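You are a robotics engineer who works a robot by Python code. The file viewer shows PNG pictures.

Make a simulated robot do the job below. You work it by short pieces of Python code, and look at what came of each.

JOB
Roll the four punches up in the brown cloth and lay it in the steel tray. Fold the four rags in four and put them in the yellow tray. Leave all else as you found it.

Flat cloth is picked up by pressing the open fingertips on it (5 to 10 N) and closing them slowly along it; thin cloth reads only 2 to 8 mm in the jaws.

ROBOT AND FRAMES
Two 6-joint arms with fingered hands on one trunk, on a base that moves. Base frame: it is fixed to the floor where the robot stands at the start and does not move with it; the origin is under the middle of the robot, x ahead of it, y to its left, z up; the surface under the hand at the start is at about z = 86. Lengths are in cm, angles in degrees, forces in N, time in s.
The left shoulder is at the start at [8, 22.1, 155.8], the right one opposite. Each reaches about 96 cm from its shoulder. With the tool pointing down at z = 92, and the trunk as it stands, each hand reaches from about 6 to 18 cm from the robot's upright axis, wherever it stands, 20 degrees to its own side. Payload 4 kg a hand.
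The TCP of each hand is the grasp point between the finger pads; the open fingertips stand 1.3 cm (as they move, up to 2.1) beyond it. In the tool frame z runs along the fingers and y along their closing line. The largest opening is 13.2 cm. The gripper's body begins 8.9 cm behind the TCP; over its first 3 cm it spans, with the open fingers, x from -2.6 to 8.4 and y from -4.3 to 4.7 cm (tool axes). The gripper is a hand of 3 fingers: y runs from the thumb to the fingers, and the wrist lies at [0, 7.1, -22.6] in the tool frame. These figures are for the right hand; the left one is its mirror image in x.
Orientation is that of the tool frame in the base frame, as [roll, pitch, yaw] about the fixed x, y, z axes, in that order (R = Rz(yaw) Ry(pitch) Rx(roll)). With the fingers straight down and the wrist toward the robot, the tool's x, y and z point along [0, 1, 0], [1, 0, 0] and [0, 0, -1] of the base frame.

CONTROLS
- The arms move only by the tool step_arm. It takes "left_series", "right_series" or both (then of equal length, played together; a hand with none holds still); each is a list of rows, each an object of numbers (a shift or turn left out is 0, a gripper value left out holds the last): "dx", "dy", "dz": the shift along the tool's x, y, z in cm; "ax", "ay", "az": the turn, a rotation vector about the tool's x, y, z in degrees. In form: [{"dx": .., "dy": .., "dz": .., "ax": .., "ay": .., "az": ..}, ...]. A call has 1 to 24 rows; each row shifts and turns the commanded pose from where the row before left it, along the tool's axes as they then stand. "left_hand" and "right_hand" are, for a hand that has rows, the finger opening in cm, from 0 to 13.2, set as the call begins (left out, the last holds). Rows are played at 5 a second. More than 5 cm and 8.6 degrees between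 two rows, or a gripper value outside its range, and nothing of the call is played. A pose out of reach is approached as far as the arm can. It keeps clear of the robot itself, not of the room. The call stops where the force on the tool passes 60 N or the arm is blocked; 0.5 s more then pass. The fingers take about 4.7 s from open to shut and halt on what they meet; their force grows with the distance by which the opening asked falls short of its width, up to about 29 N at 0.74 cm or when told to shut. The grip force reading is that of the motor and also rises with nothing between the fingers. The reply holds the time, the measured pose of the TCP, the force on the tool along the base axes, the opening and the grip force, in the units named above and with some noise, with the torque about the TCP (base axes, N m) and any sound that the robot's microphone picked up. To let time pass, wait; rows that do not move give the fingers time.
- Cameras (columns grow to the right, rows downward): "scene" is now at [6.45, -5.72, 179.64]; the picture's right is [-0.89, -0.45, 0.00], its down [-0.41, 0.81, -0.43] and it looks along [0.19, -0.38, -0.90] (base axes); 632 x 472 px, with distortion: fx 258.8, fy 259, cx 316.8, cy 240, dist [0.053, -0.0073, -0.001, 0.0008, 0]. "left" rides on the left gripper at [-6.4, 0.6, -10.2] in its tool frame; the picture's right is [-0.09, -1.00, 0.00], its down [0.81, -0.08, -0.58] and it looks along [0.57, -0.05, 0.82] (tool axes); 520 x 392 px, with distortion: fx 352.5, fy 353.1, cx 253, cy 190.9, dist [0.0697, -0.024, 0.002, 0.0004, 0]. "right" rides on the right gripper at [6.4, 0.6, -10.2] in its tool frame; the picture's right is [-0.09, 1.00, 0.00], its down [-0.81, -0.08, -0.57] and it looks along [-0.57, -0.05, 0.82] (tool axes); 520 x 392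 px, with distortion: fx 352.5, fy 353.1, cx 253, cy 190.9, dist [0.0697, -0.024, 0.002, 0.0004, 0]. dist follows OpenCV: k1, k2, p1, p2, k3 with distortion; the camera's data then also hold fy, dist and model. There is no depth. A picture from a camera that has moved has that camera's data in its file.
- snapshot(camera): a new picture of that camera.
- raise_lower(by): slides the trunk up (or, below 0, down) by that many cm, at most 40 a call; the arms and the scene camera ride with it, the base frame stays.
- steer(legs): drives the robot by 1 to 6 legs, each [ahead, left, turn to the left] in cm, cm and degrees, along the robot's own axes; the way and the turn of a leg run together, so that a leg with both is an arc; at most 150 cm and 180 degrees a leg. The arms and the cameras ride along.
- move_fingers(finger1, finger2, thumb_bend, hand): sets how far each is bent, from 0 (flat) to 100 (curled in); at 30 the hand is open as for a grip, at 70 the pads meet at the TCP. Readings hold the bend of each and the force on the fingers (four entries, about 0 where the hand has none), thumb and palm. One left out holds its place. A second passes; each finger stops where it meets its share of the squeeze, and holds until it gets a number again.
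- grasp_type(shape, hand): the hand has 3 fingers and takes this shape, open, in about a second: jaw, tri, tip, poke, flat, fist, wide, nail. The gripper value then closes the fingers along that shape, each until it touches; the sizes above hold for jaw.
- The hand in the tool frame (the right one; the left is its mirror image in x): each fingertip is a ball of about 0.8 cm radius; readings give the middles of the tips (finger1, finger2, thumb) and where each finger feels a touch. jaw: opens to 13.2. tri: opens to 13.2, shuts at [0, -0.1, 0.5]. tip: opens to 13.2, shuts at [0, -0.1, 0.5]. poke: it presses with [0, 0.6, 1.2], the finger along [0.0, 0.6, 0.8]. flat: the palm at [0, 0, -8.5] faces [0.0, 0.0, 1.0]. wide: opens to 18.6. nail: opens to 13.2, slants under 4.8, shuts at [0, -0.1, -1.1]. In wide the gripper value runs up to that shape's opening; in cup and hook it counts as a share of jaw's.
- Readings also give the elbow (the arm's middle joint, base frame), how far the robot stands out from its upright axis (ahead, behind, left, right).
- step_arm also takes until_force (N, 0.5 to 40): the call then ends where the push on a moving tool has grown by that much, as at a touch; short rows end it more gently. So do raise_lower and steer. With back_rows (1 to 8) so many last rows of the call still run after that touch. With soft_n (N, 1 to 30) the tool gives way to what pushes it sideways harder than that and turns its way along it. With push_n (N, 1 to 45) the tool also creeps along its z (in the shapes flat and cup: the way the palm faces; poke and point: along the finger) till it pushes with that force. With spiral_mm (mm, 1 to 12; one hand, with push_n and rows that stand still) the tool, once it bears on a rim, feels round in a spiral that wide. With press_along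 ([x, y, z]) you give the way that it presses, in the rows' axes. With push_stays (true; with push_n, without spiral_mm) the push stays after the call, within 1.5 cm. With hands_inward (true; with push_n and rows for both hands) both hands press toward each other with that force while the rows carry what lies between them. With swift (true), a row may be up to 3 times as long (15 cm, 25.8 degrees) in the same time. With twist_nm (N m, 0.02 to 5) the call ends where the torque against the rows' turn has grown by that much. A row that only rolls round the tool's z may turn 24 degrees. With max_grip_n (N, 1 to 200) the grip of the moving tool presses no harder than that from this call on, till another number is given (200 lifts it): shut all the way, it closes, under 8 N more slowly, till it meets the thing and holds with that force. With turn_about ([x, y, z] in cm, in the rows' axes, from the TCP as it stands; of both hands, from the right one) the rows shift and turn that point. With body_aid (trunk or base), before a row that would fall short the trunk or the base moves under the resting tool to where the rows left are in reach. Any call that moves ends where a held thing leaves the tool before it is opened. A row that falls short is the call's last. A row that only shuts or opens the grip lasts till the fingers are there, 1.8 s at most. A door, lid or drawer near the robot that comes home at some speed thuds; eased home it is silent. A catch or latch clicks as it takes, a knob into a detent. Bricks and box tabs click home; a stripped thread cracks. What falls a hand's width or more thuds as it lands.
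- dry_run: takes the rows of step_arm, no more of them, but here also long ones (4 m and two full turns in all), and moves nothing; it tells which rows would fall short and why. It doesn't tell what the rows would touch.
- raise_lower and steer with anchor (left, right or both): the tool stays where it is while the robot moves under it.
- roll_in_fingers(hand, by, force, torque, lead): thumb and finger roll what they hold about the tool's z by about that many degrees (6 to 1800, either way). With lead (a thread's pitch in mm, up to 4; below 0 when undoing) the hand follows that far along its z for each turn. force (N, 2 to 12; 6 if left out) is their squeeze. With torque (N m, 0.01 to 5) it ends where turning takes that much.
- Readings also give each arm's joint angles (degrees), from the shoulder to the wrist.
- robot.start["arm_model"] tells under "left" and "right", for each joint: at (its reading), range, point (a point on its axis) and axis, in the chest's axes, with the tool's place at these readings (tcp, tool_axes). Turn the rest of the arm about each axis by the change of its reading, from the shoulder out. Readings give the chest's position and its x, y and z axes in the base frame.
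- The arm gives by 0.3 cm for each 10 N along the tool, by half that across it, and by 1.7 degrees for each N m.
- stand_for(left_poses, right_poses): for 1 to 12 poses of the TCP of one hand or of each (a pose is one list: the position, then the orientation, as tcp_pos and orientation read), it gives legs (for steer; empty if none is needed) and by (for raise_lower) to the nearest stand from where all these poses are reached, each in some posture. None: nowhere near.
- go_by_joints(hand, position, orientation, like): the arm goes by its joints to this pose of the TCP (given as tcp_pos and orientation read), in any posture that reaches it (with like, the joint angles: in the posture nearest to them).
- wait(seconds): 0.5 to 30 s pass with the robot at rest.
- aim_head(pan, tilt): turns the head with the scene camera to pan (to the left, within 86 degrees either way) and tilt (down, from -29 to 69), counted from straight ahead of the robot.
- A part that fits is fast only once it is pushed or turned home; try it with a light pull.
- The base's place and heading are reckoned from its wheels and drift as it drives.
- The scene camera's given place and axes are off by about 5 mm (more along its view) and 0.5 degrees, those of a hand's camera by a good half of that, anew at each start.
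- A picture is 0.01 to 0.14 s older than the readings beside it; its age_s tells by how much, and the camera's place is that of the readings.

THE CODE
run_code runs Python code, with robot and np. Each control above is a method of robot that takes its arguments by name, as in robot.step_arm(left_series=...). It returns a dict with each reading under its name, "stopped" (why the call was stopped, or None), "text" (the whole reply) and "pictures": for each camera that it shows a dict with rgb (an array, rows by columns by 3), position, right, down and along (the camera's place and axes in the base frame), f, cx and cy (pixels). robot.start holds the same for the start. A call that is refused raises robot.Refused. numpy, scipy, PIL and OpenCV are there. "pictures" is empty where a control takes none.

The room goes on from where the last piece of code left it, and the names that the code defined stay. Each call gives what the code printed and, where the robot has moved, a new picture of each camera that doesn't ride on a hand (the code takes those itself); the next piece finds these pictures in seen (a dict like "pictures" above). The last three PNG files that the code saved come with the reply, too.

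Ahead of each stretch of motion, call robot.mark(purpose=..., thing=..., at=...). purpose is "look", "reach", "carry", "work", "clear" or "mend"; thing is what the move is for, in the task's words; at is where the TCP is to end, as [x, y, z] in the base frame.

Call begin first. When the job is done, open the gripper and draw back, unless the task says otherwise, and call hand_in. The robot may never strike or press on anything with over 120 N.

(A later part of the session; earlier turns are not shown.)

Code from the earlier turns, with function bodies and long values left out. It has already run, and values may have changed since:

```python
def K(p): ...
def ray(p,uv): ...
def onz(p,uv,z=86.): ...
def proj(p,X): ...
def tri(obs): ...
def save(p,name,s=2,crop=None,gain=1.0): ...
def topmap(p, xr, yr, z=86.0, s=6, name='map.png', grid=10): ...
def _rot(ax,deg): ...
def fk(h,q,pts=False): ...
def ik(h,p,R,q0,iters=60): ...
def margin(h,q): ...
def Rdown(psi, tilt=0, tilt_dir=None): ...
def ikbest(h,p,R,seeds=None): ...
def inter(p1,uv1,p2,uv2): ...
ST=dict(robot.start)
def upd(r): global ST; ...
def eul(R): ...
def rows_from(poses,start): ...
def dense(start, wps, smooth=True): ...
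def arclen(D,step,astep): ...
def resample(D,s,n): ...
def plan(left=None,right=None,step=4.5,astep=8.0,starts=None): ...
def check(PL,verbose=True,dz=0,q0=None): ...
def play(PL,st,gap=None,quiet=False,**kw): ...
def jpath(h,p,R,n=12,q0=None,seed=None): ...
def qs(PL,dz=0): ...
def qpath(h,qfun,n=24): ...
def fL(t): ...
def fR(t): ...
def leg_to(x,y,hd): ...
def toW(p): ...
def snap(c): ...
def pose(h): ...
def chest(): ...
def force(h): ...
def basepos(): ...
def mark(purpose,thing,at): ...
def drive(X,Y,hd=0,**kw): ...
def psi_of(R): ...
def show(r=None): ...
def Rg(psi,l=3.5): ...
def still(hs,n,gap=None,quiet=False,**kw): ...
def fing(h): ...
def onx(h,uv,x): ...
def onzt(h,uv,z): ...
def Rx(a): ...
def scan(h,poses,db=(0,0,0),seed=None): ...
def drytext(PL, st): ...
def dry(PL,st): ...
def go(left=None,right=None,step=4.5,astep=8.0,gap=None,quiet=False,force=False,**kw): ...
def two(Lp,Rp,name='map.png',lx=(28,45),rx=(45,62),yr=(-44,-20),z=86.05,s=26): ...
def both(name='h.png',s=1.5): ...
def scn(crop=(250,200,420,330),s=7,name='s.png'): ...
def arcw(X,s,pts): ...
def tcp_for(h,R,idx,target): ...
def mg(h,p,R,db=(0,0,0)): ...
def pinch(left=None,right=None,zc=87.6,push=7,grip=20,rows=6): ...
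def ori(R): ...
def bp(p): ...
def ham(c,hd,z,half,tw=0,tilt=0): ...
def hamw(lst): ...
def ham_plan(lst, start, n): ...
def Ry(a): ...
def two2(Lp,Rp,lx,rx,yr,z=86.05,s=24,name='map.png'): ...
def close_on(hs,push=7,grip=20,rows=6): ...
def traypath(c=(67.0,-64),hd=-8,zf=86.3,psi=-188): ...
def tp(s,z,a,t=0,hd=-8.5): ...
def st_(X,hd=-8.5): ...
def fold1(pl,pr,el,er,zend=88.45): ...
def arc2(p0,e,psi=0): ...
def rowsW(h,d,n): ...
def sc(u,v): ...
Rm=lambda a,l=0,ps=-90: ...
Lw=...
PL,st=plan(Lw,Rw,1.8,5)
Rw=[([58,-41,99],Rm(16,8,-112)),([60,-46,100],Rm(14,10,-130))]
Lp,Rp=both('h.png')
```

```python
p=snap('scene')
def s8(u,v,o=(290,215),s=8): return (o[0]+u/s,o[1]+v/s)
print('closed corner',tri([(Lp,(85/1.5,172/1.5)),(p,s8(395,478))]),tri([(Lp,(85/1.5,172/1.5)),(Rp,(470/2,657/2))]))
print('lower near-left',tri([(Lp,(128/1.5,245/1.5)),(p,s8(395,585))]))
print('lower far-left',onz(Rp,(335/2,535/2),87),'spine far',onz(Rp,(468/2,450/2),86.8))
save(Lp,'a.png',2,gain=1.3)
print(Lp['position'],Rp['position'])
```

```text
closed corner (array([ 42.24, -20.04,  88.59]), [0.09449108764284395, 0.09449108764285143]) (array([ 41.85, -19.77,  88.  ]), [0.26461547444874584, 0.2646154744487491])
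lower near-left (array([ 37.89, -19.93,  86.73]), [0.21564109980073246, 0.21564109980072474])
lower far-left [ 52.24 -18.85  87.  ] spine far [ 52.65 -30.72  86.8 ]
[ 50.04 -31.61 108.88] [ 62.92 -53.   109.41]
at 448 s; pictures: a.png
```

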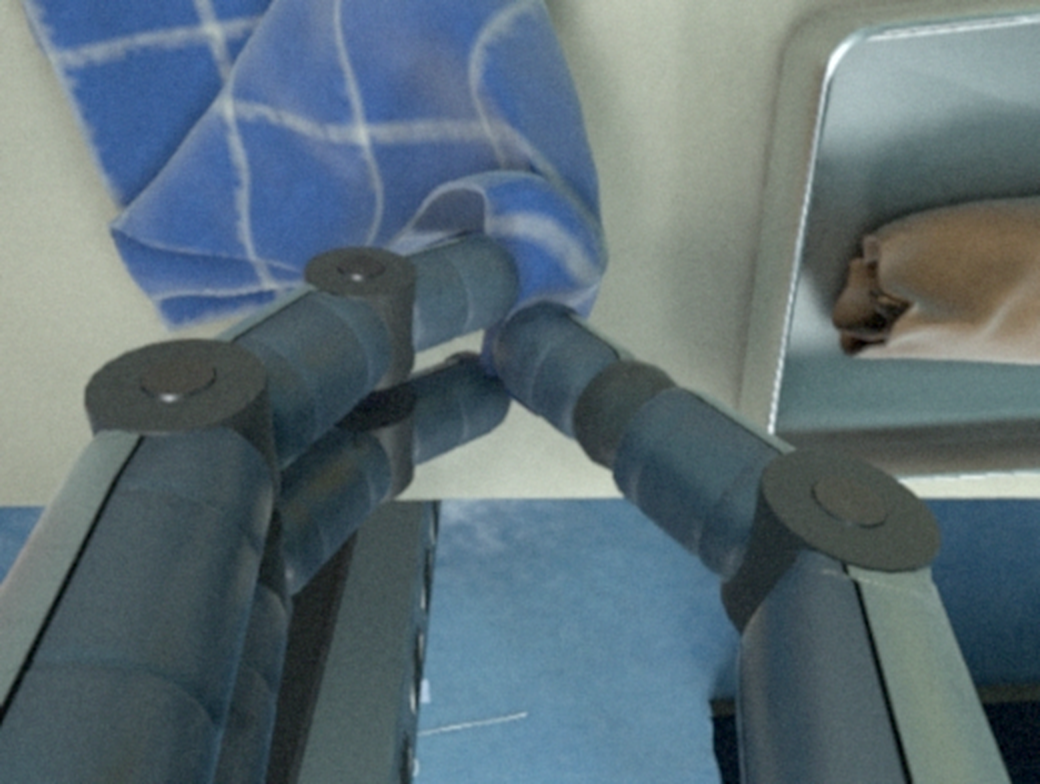

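```python
for P in ([48,-18,112],[50,-14,118],[52,-10,122]):
    print(P,[(a,l,ps,round(mg('left',P,Ry(l)@Rx(a)@Rdown(ps)))) for a in (0,-20) for l in (15,30,45) for ps in (90,)])
Lw=[([45,-28,104],Ry(8)@Rdown(86)),([47.5,-22,112],Ry(20)@Rdown(88)),([50,-16,119],Ry(32)@Rx(-8)@Rdown(90))]
PL,st=plan(Lw,None,3,6);check(PL);print(drytext(PL,st));print(np.round(qs(PL)['left']))
```

```text
[48, -18, 112] [(0, 15, 90, 20), (0, 30, 90, 17), (0, 45, 90, 18), (-20, 15, 90, 20), (-20, 30, 90, 17), (-20, 45, 90, 18)]
[50, -14, 118] [(0, 15, 90, 13), (0, 30, 90, 8), (0, 45, 90, 8), (-20, 15, 90, 13), (-20, 30, 90, 9), (-20, 45, 90, 8)]
[52, -10, 122] [(0, 15, 90, 7), (0, 30, 90, 4), (0, 45, 90, 2), (-20, 15, 90, 11), (-20, 30, 90, 6), (-20, 45, 90, 4)]
left rows 9 min margin 8 err 0.00 maxjump 6 end q [-37. -10.   0. 139.  23. -78. 119.]
every row is in reach
[[-52.   6.   0.  98.  24. -72. 135.   0.]
 [-52.   4.   0. 104.  22. -74. 136.   0.]
 [-51.   2.   0. 110.  20. -76. 135.   0.]
 [-50.   0.   0. 116.  18. -78. 134.   0.]
 [-49.  -1.   0. 121.  16. -80. 133.   0.]
 [-48.  -3.   0. 125.  15. -81. 131.   0.]
 [-45.  -5.   0. 131.  17. -80. 128.   0.]
 [-41.  -8.   0. 135.  19. -79. 124.   0.]
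 [-37. -10.   0. 139.  23. -78. 119.   0.]]
at 448 s; pictures: scene
```

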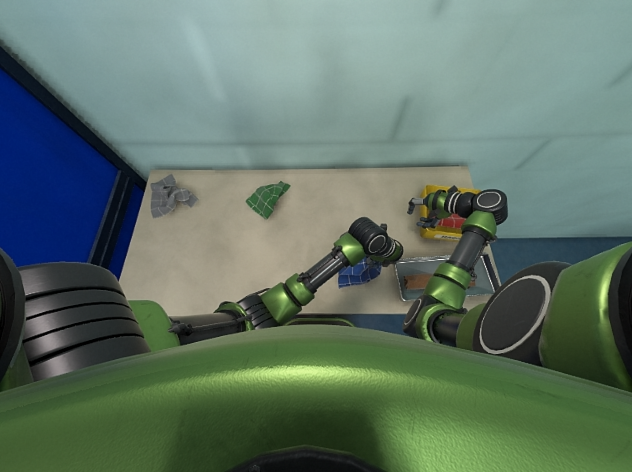

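```python
mark('mend','blue rag: lift it by a corner to open it',[48,-22,110])
go(left=[([45,-28,104],Ry(8)@Rdown(86)),([47,-22,110],Ry(16)@Rdown(88))],step=2.5,astep=6)
Lp,Rp=both('h.png')
save(Rp,'a.png',4,crop=(100,160,400,392),gain=1.3)
scn((290,205,400,315),8)
```

```text
t=449.6 stop=None
 left [ 47.05 -21.99 109.96] psi 88 z[ 0.27 -0.   -0.96] F[-2.16  1.88  0.8 ] gap 0.00 grip 19.4
 right [ 60.02 -45.89 100.  ] psi -129 z[ 0.17  0.24 -0.96] F[ 1.62 -3.07 -1.  ] gap 3.16 grip 0.2
at 450 s; pictures: scene, h.png, a.png, s.png
```

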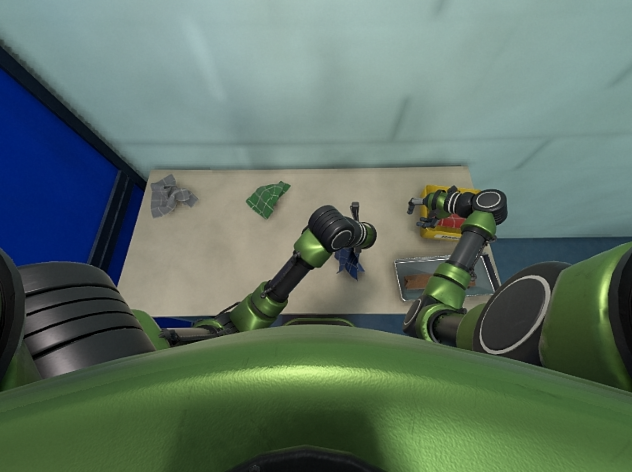

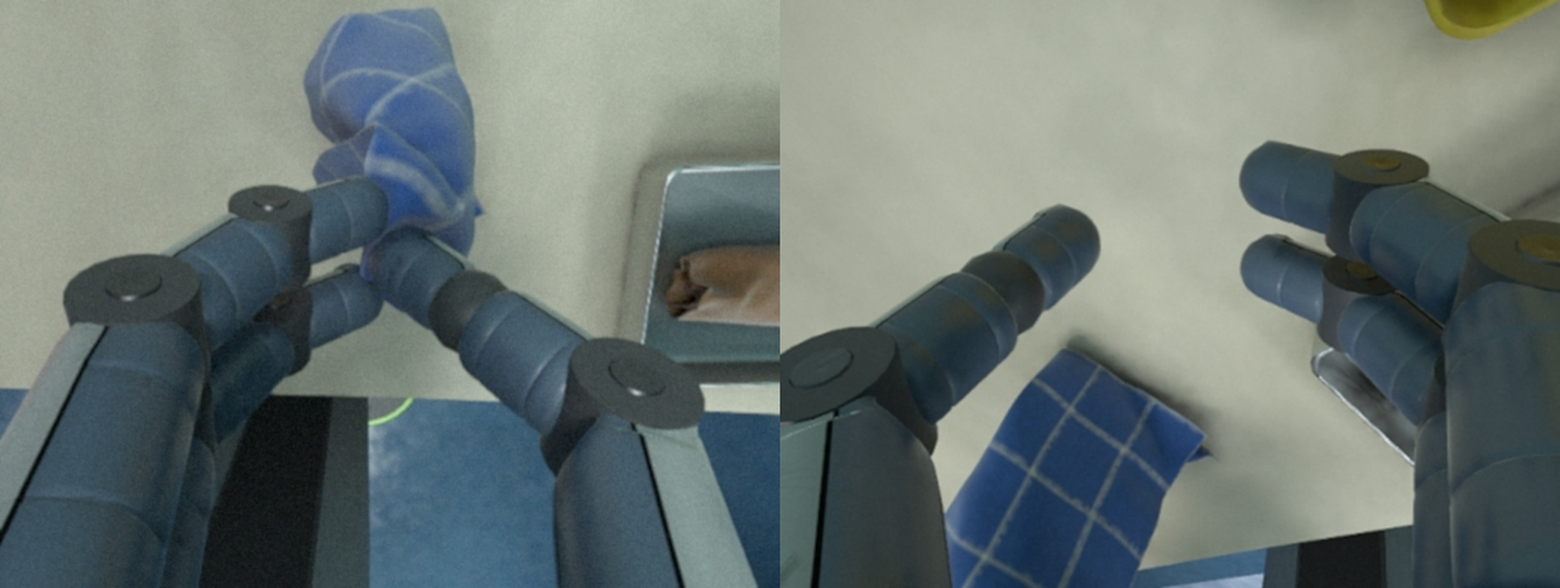

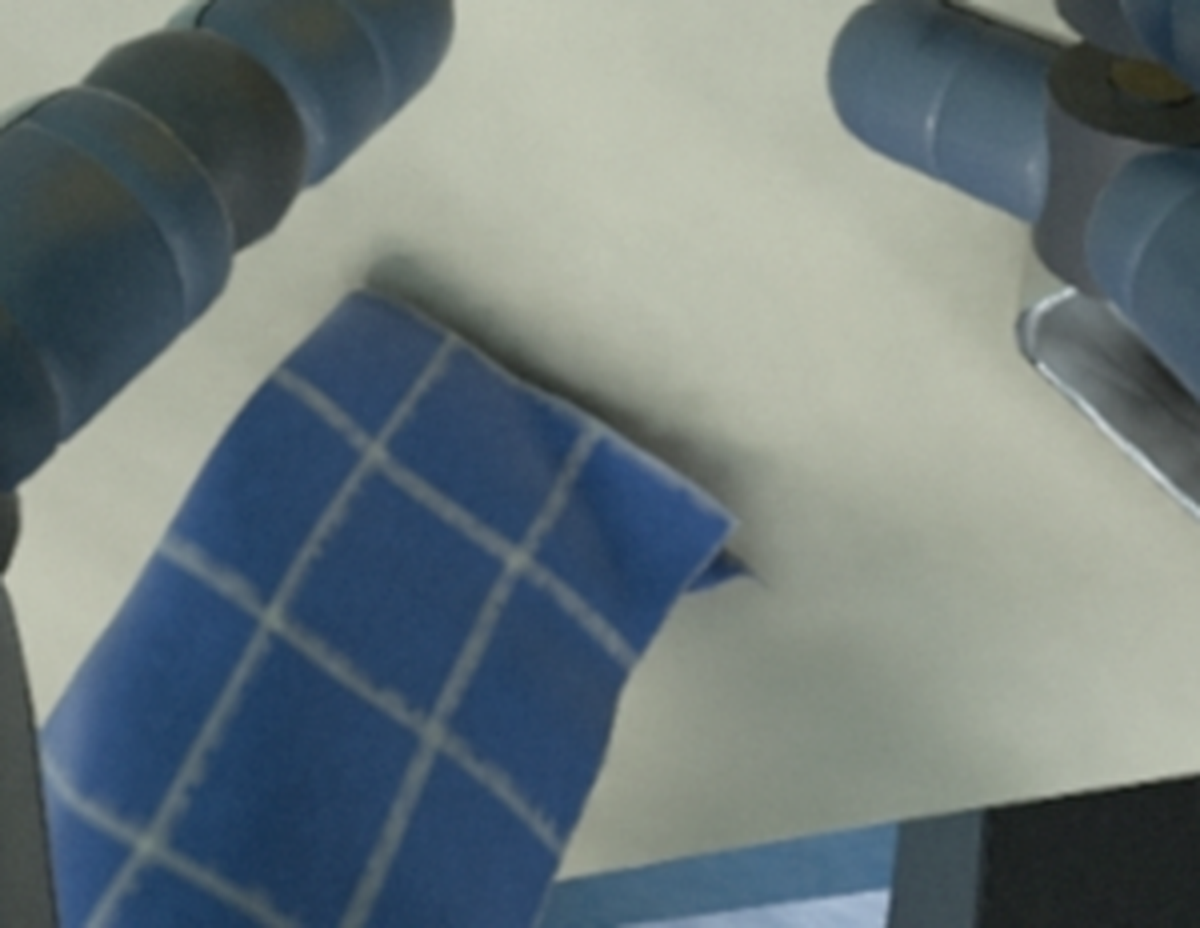

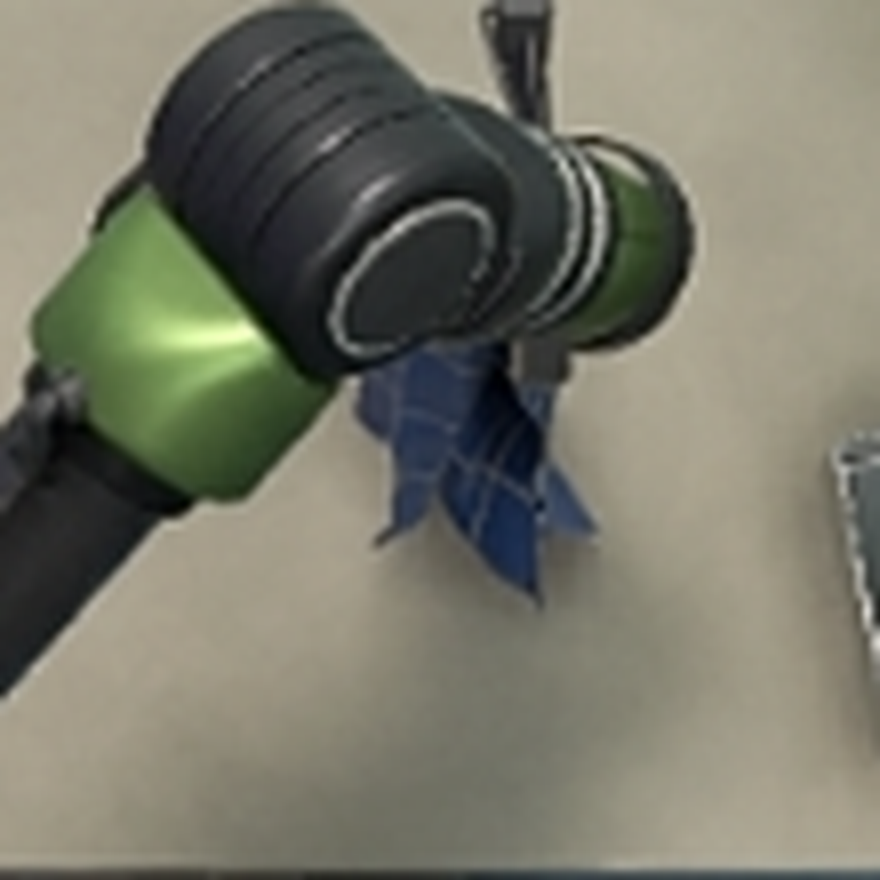

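```python
ims=[snap('scene') for i in range(6)];p=ims[0];p['rgb']=np.mean([i['rgb'] for i in ims],0).astype(np.uint8)
save(p,'s.png',22,crop=(330,245,375,290),gain=1.7)
def r4(u,v): return (100+u/4,160+v/4)
def s8(u,v,o=(290,205),s=8): return (o[0]+u/s,o[1]+v/s)
print('B',tri([(Rp,r4(735,520)),(p,s8(598,540))]),tri([(Rp,r4(735,520)),(Lp,(484/1.5,211/1.5))]))
print('C',tri([(Rp,r4(752,572)),(p,s8(540,605))]))
print('edge line1',tri([(Rp,r4(632,662)),(p,s8(552,462))]))
for z in (86,88,90,92,95): print(z,onz(Rp,r4(632,662),z),onz(Rp,r4(362,292),z),onz(p,s8(375,547),z))
```

```text
B (array([ 43.54, -29.32,  87.07]), [0.2330325174677194, 0.23303251746772097]) (array([ 43.98, -29.44,  87.35]), [0.03788835544922086, 0.037888355449223254])
C (array([ 40.69, -26.82,  85.81]), [0.04878665474151541, 0.04878665474151329])
edge line1 (array([ 45.1 , -27.36,  91.49]), [0.7788815765542171, 0.7788815765542192])
86 [ 39.   -20.37  86.  ] [ 53.95 -24.59  86.  ] [ 43.32 -19.4   86.  ]
88 [ 41.04 -23.14  88.  ] [ 54.72 -27.01  88.  ] [ 42.8  -19.24  88.  ]
90 [ 43.09 -25.92  90.  ] [ 55.48 -29.43  90.  ] [ 42.28 -19.08  90.  ]
92 [ 45.13 -28.7   92.  ] [ 56.25 -31.84  92.  ] [ 41.76 -18.92  92.  ]
95 [ 48.19 -32.86  95.  ] [ 57.4  -35.47  95.  ] [ 40.98 -18.69  95.  ]
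at 451 s; pictures: s.png
```

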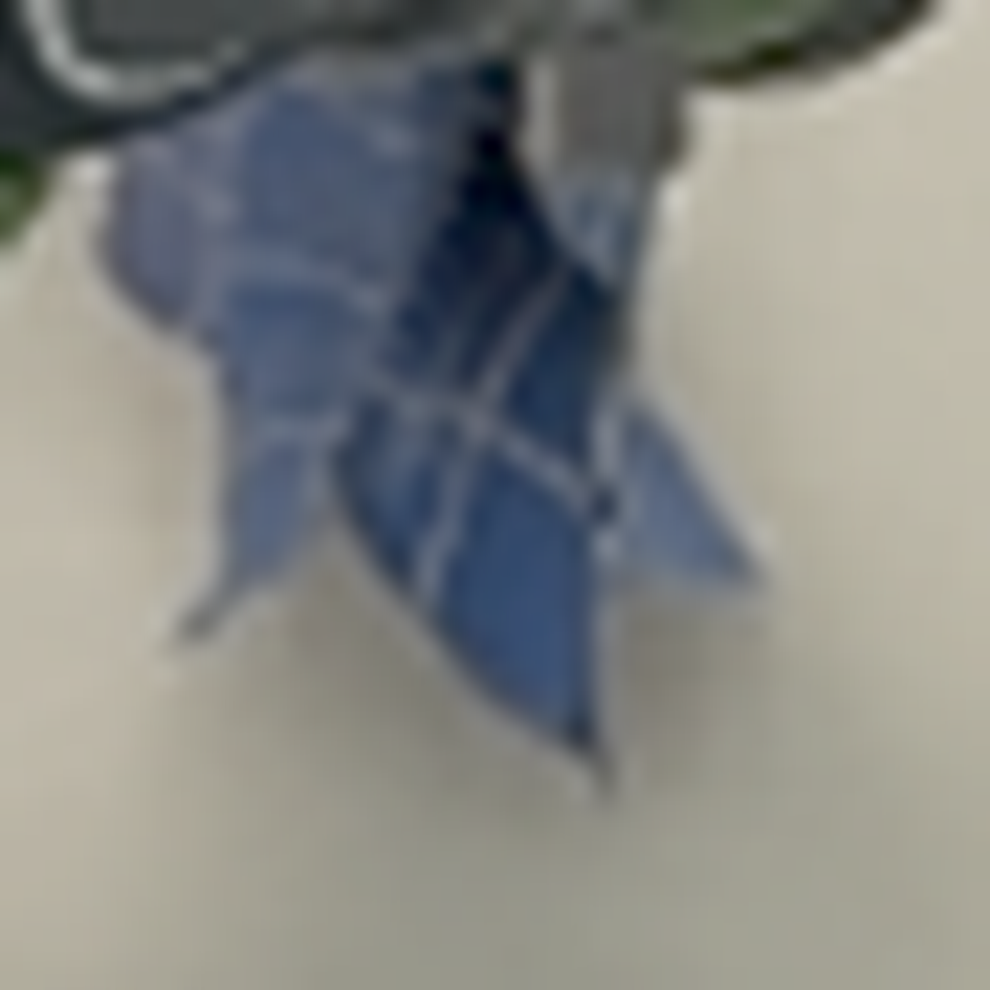

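```python
mark('mend','blue rag: its second corner',[46,-30,92])
Lw=[([47,-21.3,106.6],Ry(13)@Rdown(88)),([46,-14,104],Ry(8)@Rx(-8)@Rdown(90)),([45,-8.5,98.5],Rx(-15)@Rdown(90))]
Rw=[([56,-42,98.5],Rm(12,8,-120)),([50,-35,94.5],Rm(10,2,-98))]
go(left=Lw,right=Rw,step=2,astep=5,gap={'right':2.0})
Lp,Rp=both('h.png')
save(Rp,'a.png',2,gain=1.3)
scn((290,215,400,315),8)
```

```text
t=453.4 stop=None
 left [45.06 -8.42 98.55] psi 90 z[ 0.   -0.26 -0.97] F[-2.17  0.63  0.8 ] gap 0.00 grip 20.0
 right [ 50.01 -34.96  94.53] psi -98 z[ 0.04  0.18 -0.98] F[ 1.62 -2.84 -1.3 ] gap 1.94 grip 0.1
at 453 s; pictures: scene, h.png, a.png, s.png
```

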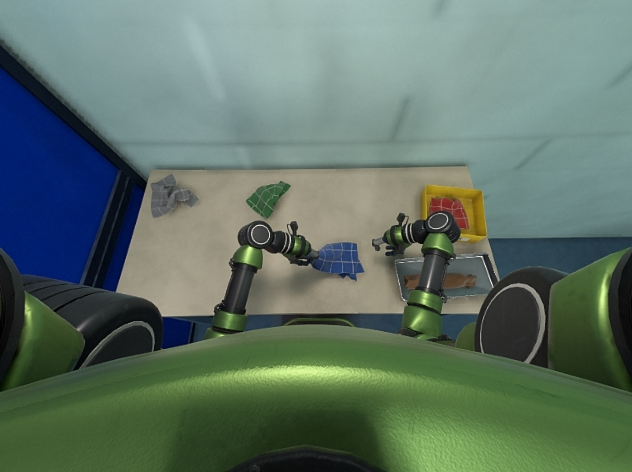

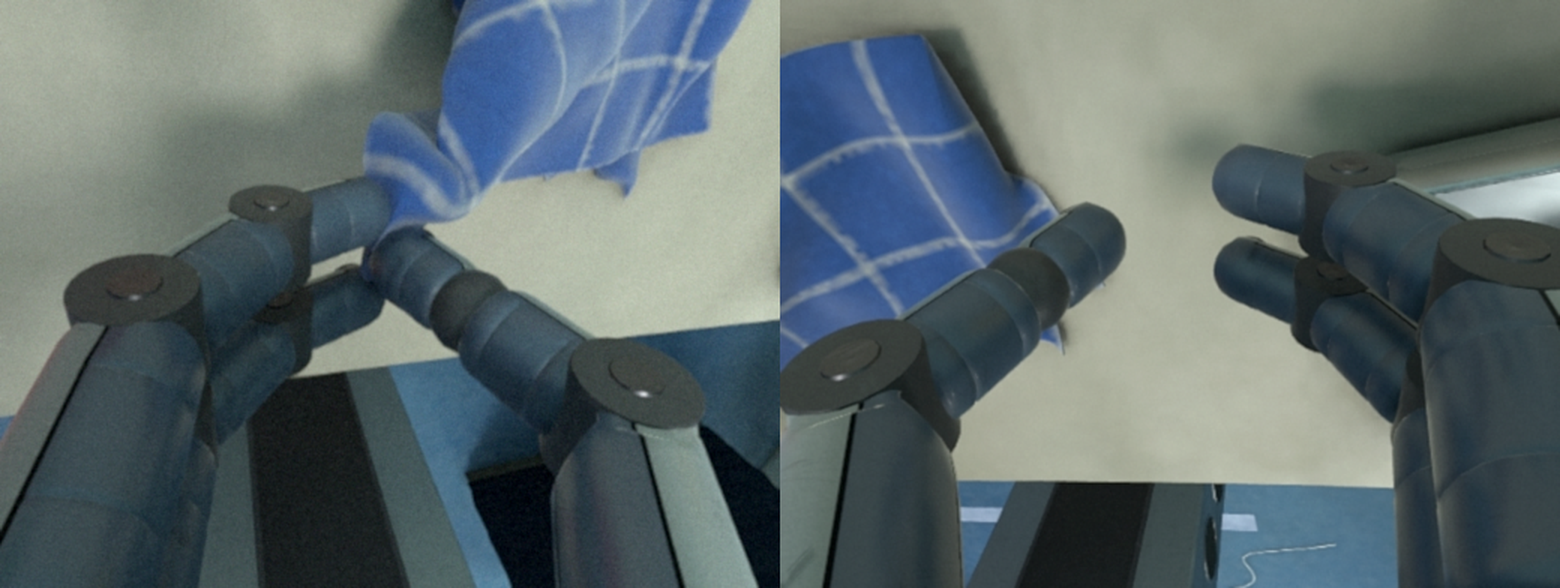

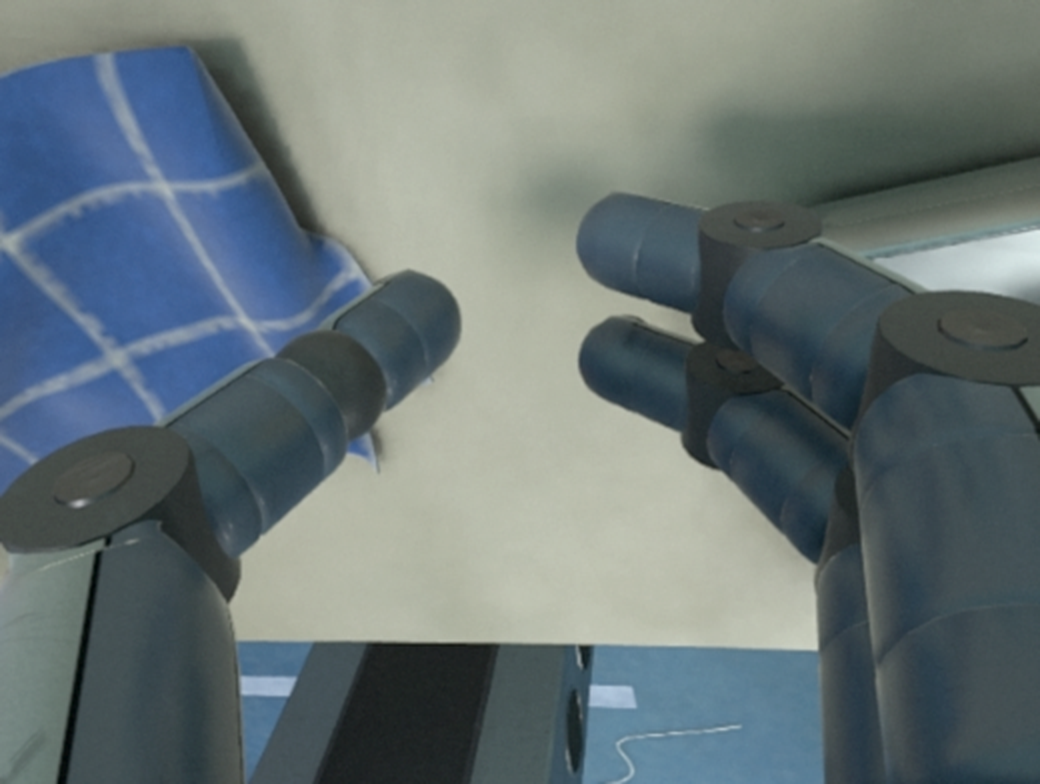

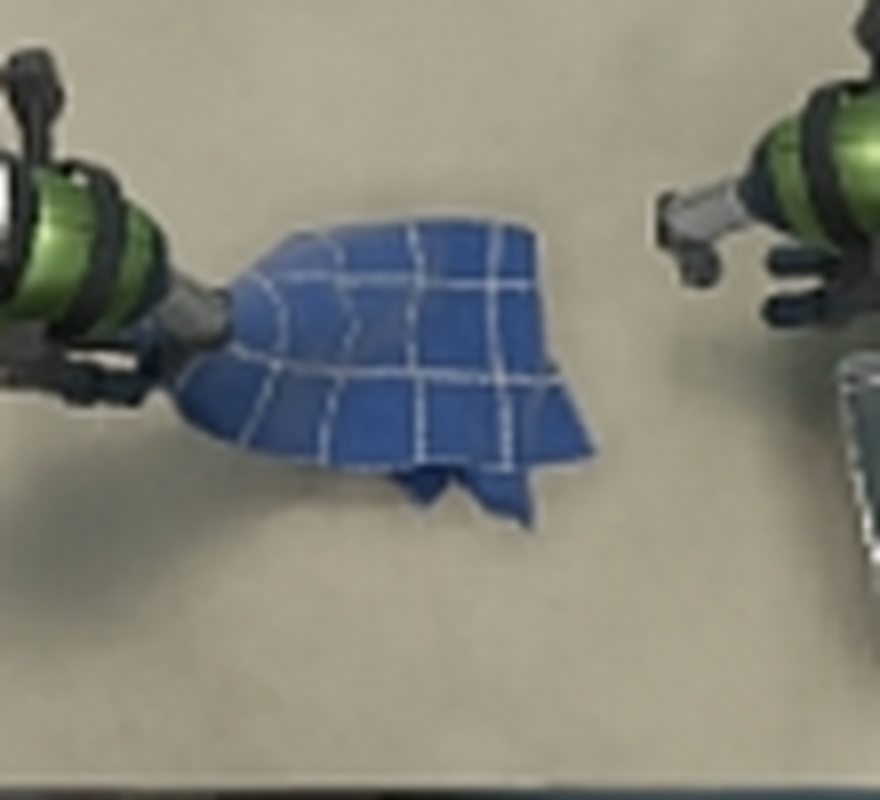

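```python
p=snap('scene')
def s8(u,v,o=(290,215),s=8): return (o[0]+u/s,o[1]+v/s)
print('B',tri([(Lp,(708/1.5,128/1.5)),(p,s8(595,455)),(Rp,(433/2,381/2))]))
print('edge line',tri([(Lp,(712/1.5,64/1.5)),(p,s8(562,380)),(Rp,(358/2,271/2))]))
print('C',tri([(Lp,(629/1.5,197/1.5)),(p,s8(531,531)),(Rp,(378/2,471/2))]))
print('AB line1',tri([(Lp,(640/1.5,148/1.5)),(p,s8(512,468))]))
print('fold end',tri([(Rp,(190/2,48/2)),(p,s8(535,230))]))
save(Lp,'a.png',4,crop=(300,0,520,160),gain=1.3)
```

```text
B (array([ 43.76, -29.47,  86.07]), [0.19885840914786787, 0.08176908425859646, 0.1388308835172548])
edge line (array([ 47.35, -28.15,  85.82]), [0.7721278943775608, 0.18653624399697238, 0.6526770258952838])
C (array([ 40.15, -26.23,  86.26]), [0.2211102162035271, 0.12803029566939778, 0.13589773604017752])
AB line1 (array([ 42.93, -25.44,  86.7 ]), [0.16856702741633092, 0.16856702741633567])
fold end (array([ 54.71, -27.09,  87.37]), [0.2588056311479193, 0.25880563114791305])
at 453 s; pictures: a.png
```

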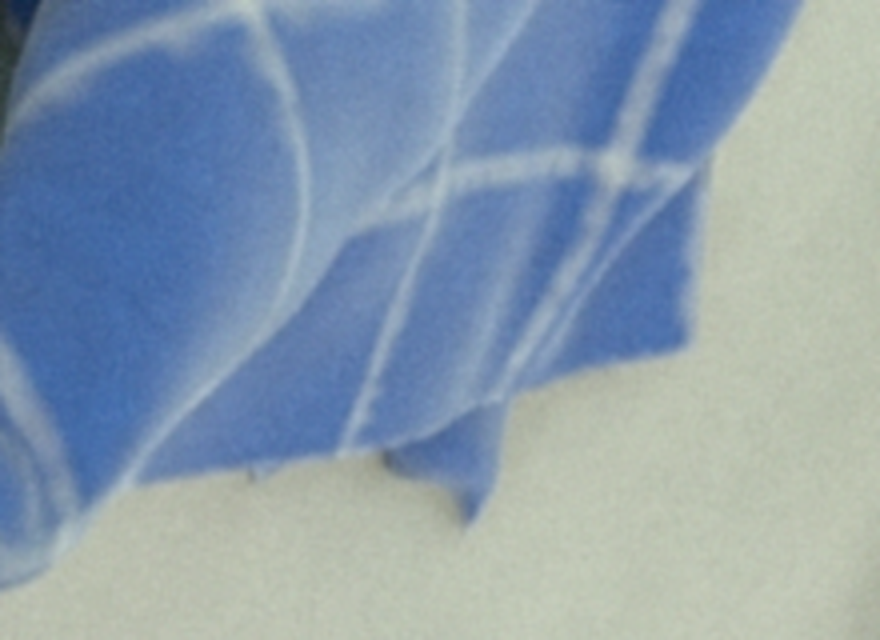

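```python
mark('mend','blue rag: pinch its second corner',[44.95,-27.7,87.6])
go(right=[([46,-30,90.6],Rdown(-80)),([44.95,-27.75,89],Rdown(-73))],step=2.5,astep=7,gap={'right':1.8},quiet=True)
pinch(right=([44.95,-27.75],Rdown(-73)))
Rp=snap('right');save(Rp,'a.png',2,gain=1.3)
for z,X in ((104,48),(113,50),(113,55)):
    print(z,X,[(l,ps,round(mg('left',[X,-3,z],Ry(l)@Rdown(ps))),round(mg('right',[X,-25,z],Ry(l)@Rdown(-ps)))) for l in (15,30,45) for ps in (90,70)])
```

```text
pressed {'right': (array([ 44.92, -27.66,  87.59]), array([0.29, 0.52, 5.  ]))}
t=461.7 stop=None
 left [45.05 -8.45 98.52] psi 90 z[ 0.   -0.26 -0.97] F[-1.81  0.66  1.4 ] gap 0.00 grip 19.9
 right [ 44.94 -27.7   87.32] psi -73 z[-0. -0. -1.] F[0.  0.  4.6] gap 0.00 grip 20.2
104 48 [(15, 90, 21, 20), (15, 70, 17, 12), (30, 90, 18, 18), (30, 70, 19, 18), (45, 90, 21, 20), (45, 70, 19, 18)]
113 50 [(15, 90, 12, 11), (15, 70, 3, -99), (30, 90, 7, 7), (30, 70, 9, 8), (45, 90, 8, 7), (45, 70, 7, 6)]
113 55 [(15, 90, 16, 12), (15, 70, 2, -99), (30, 90, 14, 13), (30, 70, 15, 12), (45, 90, 13, 12), (45, 70, 12, 12)]
at 462 s; pictures: scene, a.png
```

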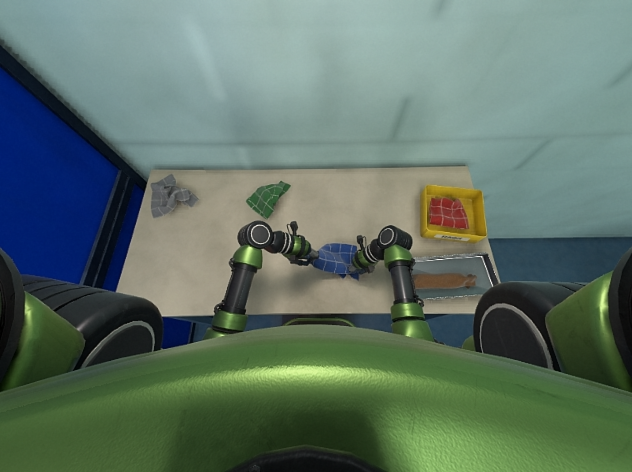

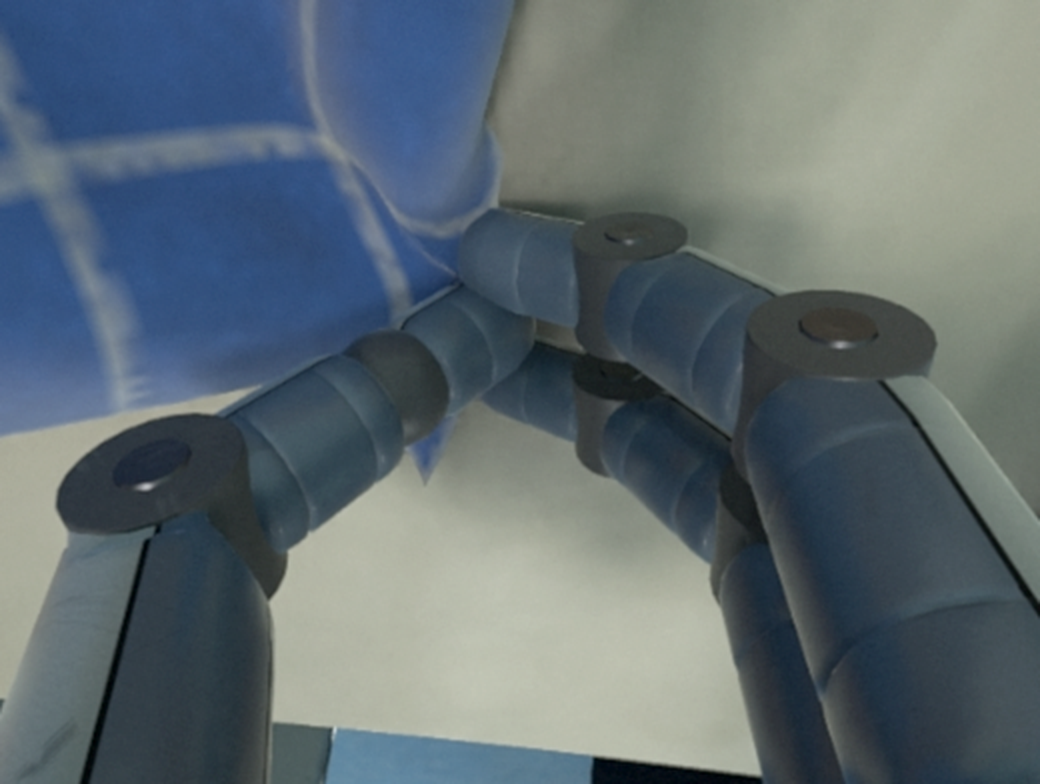

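```python
def two(X,z,lean=0,yc=-13,half=10.5,ps=90,rx=0):
    return ([X,yc+half,z],Ry(lean)@Rx(-rx)@Rdown(ps)),([X,yc-half,z],Ry(lean)@Rx(rx)@Rdown(-ps))
def go2(seq,**kw):
    return go(left=[a for a,b in seq],right=[b for a,b in seq],**kw)
mark('mend','blue rag: hold it up by one edge',[48,-24,100])
go(left=[([45.5,-7.5,98.5],Rx(-12)@Rdown(90)),two(48,101,10,-14.5)[0]],right=[([45.3,-27.3,91],Rdown(-76)),two(48,101,10,-14.5)[1]],step=2.2,astep=5)
Lp,Rp=both('h.png')
scn((270,205,400,315),7)
```

```text
t=464.7 stop=None
 left [ 48.02  -3.99 101.  ] psi 90 z[ 0.18  0.   -0.98] F[-1.61  1.01  0.8 ] gap 0.00 grip 19.8
 right [ 48.01 -25.06 100.84] psi -90 z[ 0.17  0.01 -0.98] F[ 0.06 -0.72 -0.8 ] gap 0.00 grip 15.0
at 465 s; pictures: scene, h.png, s.png
```

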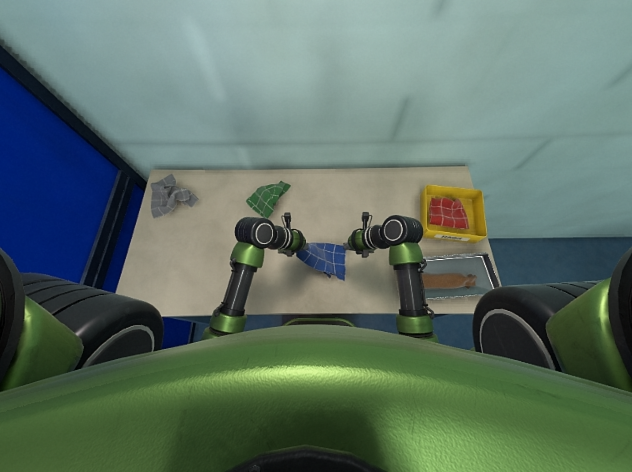

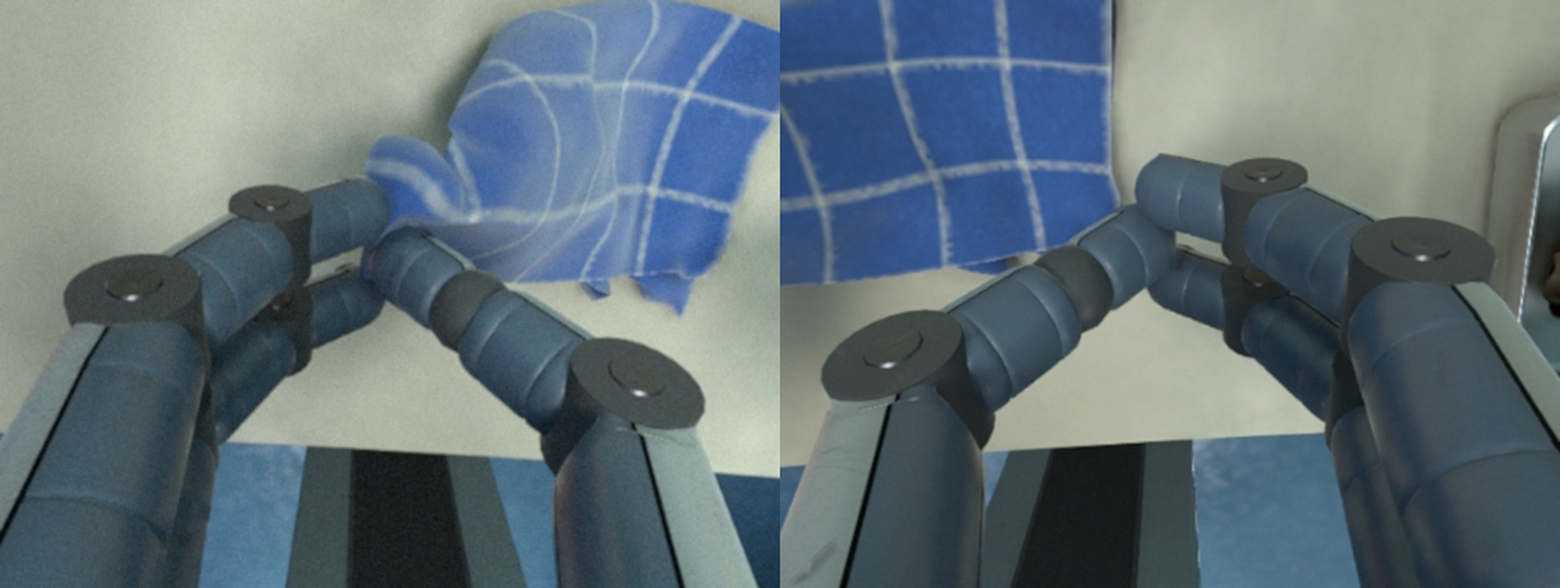

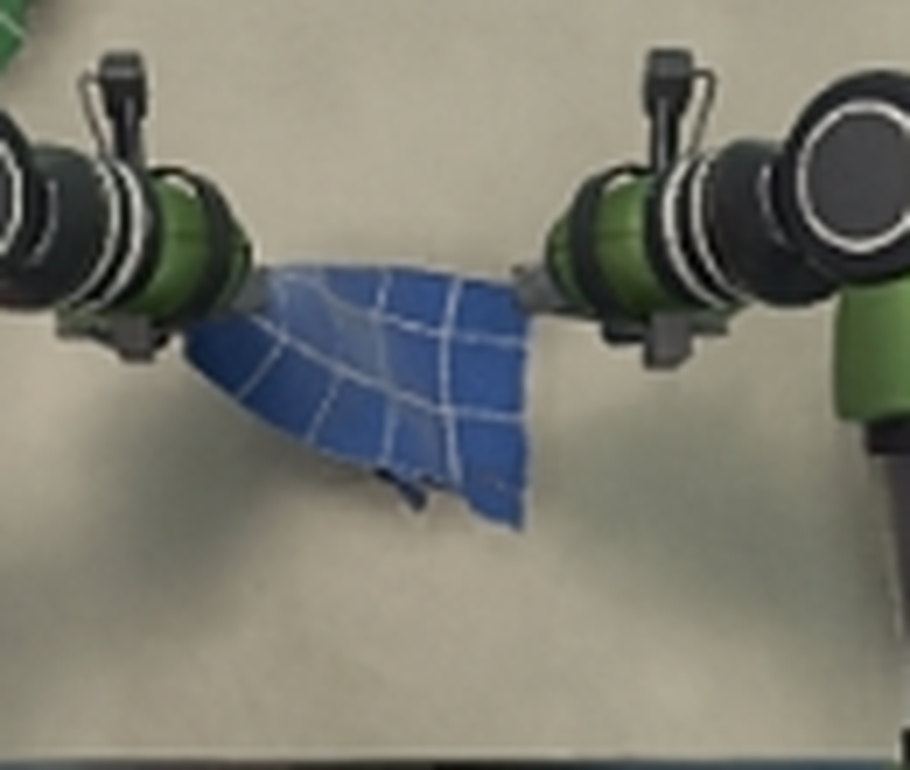

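```python
show()
mark('mend','blue rag: free its second corner again',[47,-19,110])
Lw=[([48,-6,103],Ry(11)@Rdown(90)),([47.5,-12,107.5],Ry(14)@Rdown(89)),([47,-19,110],Ry(16)@Rdown(88))]
Rw=[([52,-33,100],Rm(6,9,-102)),([55,-39,99],Rm(10,8,-114)),([56,-41,98],Rm(13,8,-122))]
go(left=Lw,right=Rw,step=2.5,astep=6,gap={'right':2.4})
Lp,Rp=both('h.png')
ims=[snap('scene') for i in range(6)];p=ims[0];p['rgb']=np.mean([i['rgb'] for i in ims],0).astype(np.uint8)
save(p,'s.png',16,crop=(315,235,380,295),gain=1.6)
```

```text
t=464.7 stop=None
 left [ 48.02  -3.99 101.  ] psi 90 z[ 0.18  0.   -0.98] F[-1.61  1.01  0.8 ] gap 0.00 grip 19.8
 right [ 48.01 -25.06 100.84] psi -90 z[ 0.17  0.01 -0.98] F[ 0.06 -0.72 -0.8 ] gap 0.00 grip 15.0
t=467.0 stop=None
 left [ 46.94 -19.02 110.01] psi 88 z[ 0.27 -0.   -0.96] F[-1.46  1.49  0.2 ] gap 0.00 grip 20.0
 right [ 55.97 -41.17  98.02] psi -121 z[ 0.14  0.22 -0.97] F[ 0.77 -0.88 -0.6 ] gap 2.44 grip 0.1
at 468 s; pictures: scene, h.png, s.png
```

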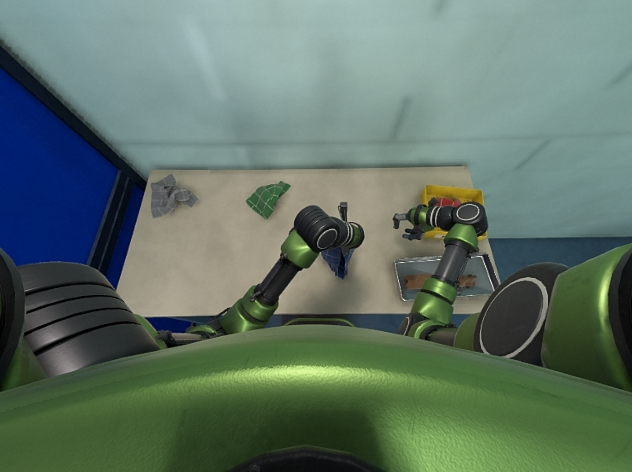

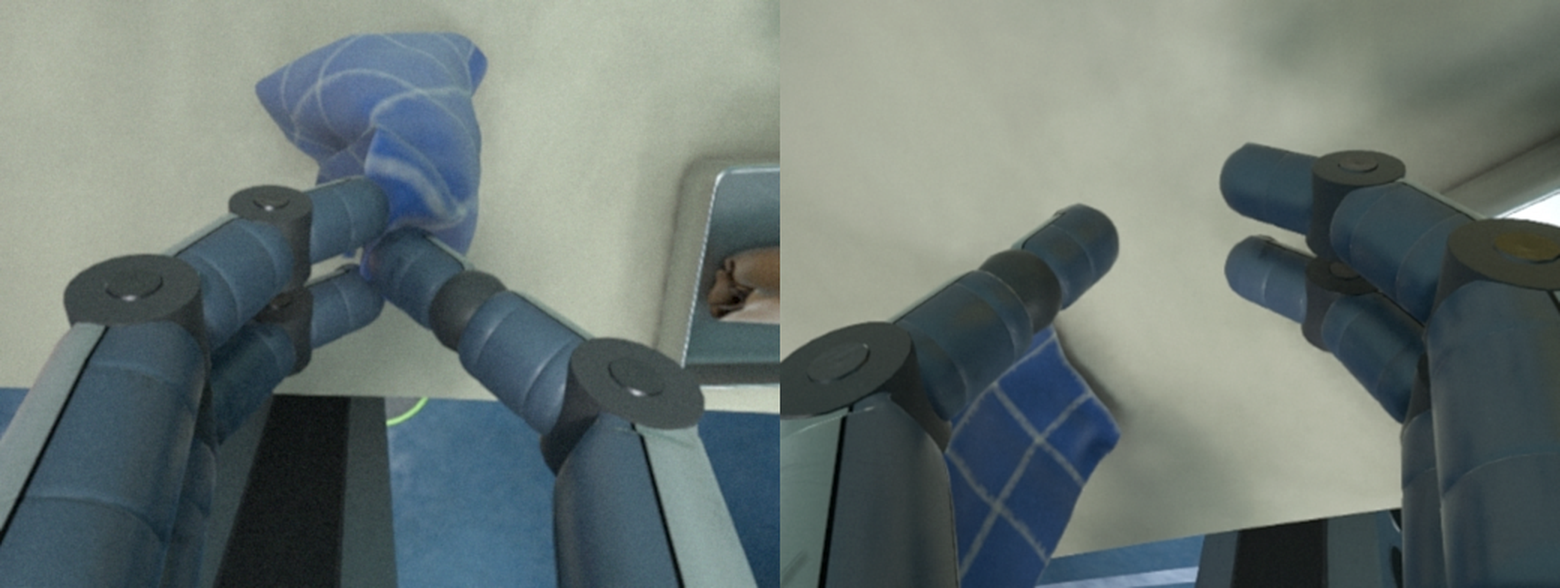

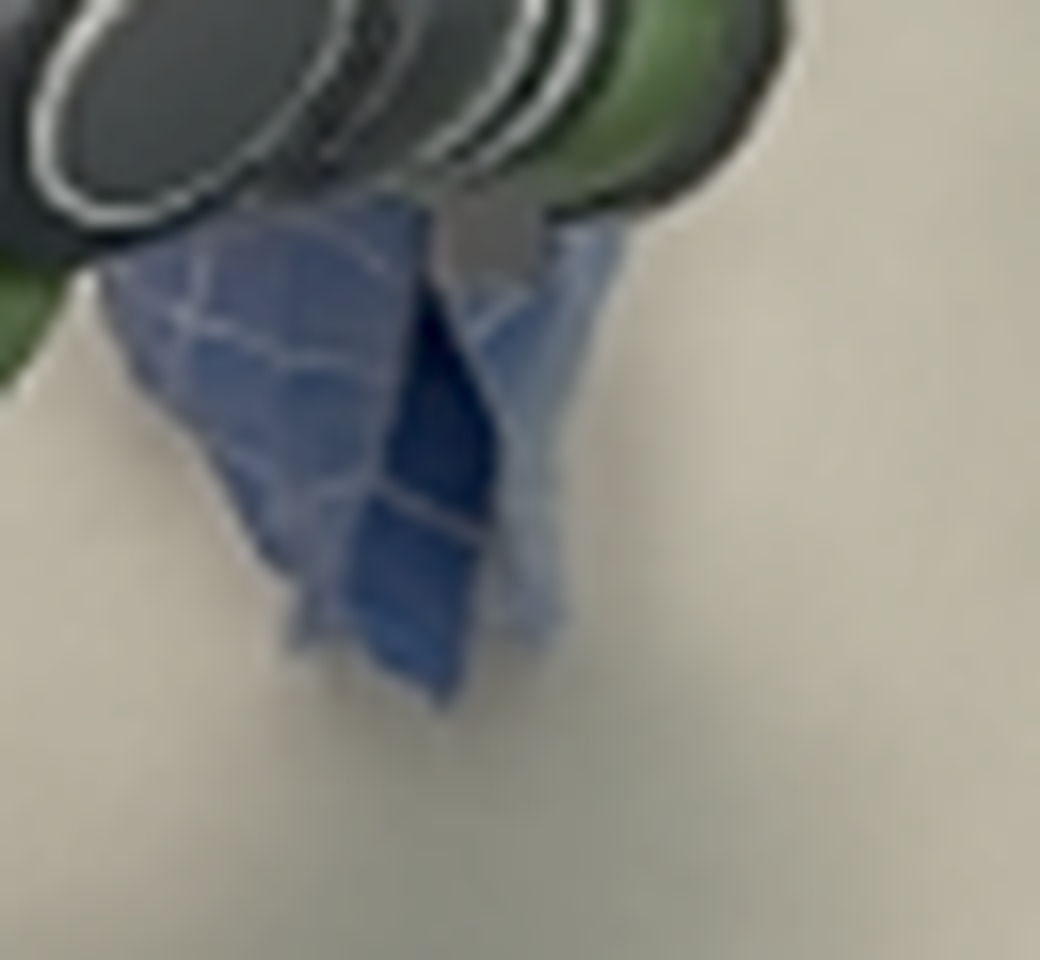

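```python
Lw=[([52,-16,114.5],Ry(20)@Rdown(90)),([60,-11,118.5],Ry(26)@Rdown(92))]
Rw=[([53,-35,98.5],Rm(8,22,-108)),([48,-24,99],Rm(0,50,-90))]
PL,st=plan(Lw,Rw,2.5,6);check(PL);print(drytext(PL,st));print(np.round(qs(PL)['right'])[::2])
for P in ([50,-16,97],[57,-16,97]):
    print([(l,ps,round(mg('right',P,Rm(0,l,ps)))) for l in (40,55,70) for ps in (-90,-70)])
```

```text
left rows 10 min margin 19 err 0.00 maxjump 2 end q [-24.   5.   0. 127.  26. -91. 116.]
right rows 10 min margin 24 err 0.01 maxjump 11 end q [-13. -37.   0. 116.  55. -38.  51.]
every row is in reach
[[ 28.  -6.   0. 102.  55. -91.  91.   0.]
 [ 25. -13.   0. 108.  56. -87.  80.   0.]
 [ 19. -21.   0. 113.  56. -79.  70.   0.]
 [ 10. -29.   0. 117.  56. -66.  60.   0.]
 [ -3. -35.   0. 117.  56. -48.  53.   0.]]
[(40, -90, 35), (40, -70, 34), (55, -90, 37), (55, -70, 38), (70, -90, -99), (70, -70, 37)]
[(40, -90, 42), (40, -70, 41), (55, -90, 46), (55, -70, 44), (70, -90, 45), (70, -70, 45)]
at 469 s; pictures: scene
```

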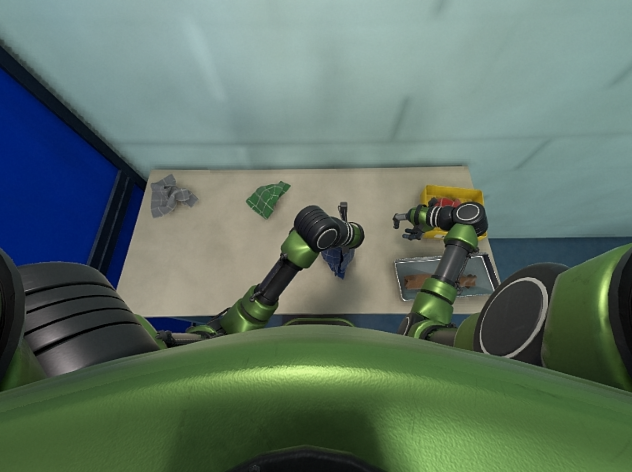

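```python
Lw=[([54,-15,114.5],Ry(20)@Rdown(90)),([64,-9,118.5],Ry(28)@Rdown(92))]
Rw=[([56,-34,98.5],Rm(8,20,-108)),([53,-21,99],Rm(0,48,-90))]
PL,st=plan(Lw,Rw,2.5,6);check(PL);print(np.round(qs(PL)['right'])[::2])
mark('mend','blue rag: take its second corner in the air',Rw[-1][0])
go(left=Lw,right=Rw,step=2.5,astep=6,gap={'right':3.2})
Lp,Rp=both('h.png')
ims=[snap('scene') for i in range(6)];p=ims[0];p['rgb']=np.mean([i['rgb'] for i in ims],0).astype(np.uint8)
save(p,'s.png',12,crop=(280,185,370,265),gain=1.5)
```

```text
left rows 10 min margin 21 err 0.00 maxjump 3 end q [-19.   8.   0. 122.  29. -90. 111.]
right rows 10 min margin 25 err 0.00 maxjump 8 end q [-18. -28.   0. 113.  45. -39.  65.]
[[ 27.  -5.   0. 101.  55. -90.  92.   0.]
 [ 21. -10.   0. 106.  55. -85.  84.   0.]
 [ 13. -16.   0. 110.  53. -76.  76.   0.]
 [  3. -23.   0. 113.  51. -63.  69.   0.]
 [-10. -27.   0. 114.  48. -47.  65.   0.]]
t=472.1 stop=None
 left [ 64.06  -9.06 118.56] psi 92 z[ 0.47 -0.   -0.88] F[-2.55  2.21  1.4 ] gap 0.00 grip 20.1
 right [ 52.96 -20.96  99.03] psi -90 z[ 0.74 -0.   -0.67] F[ 0.64 -0.7  -2.  ] gap 3.19 grip 0.1
at 473 s; pictures: scene, h.png, s.png
```

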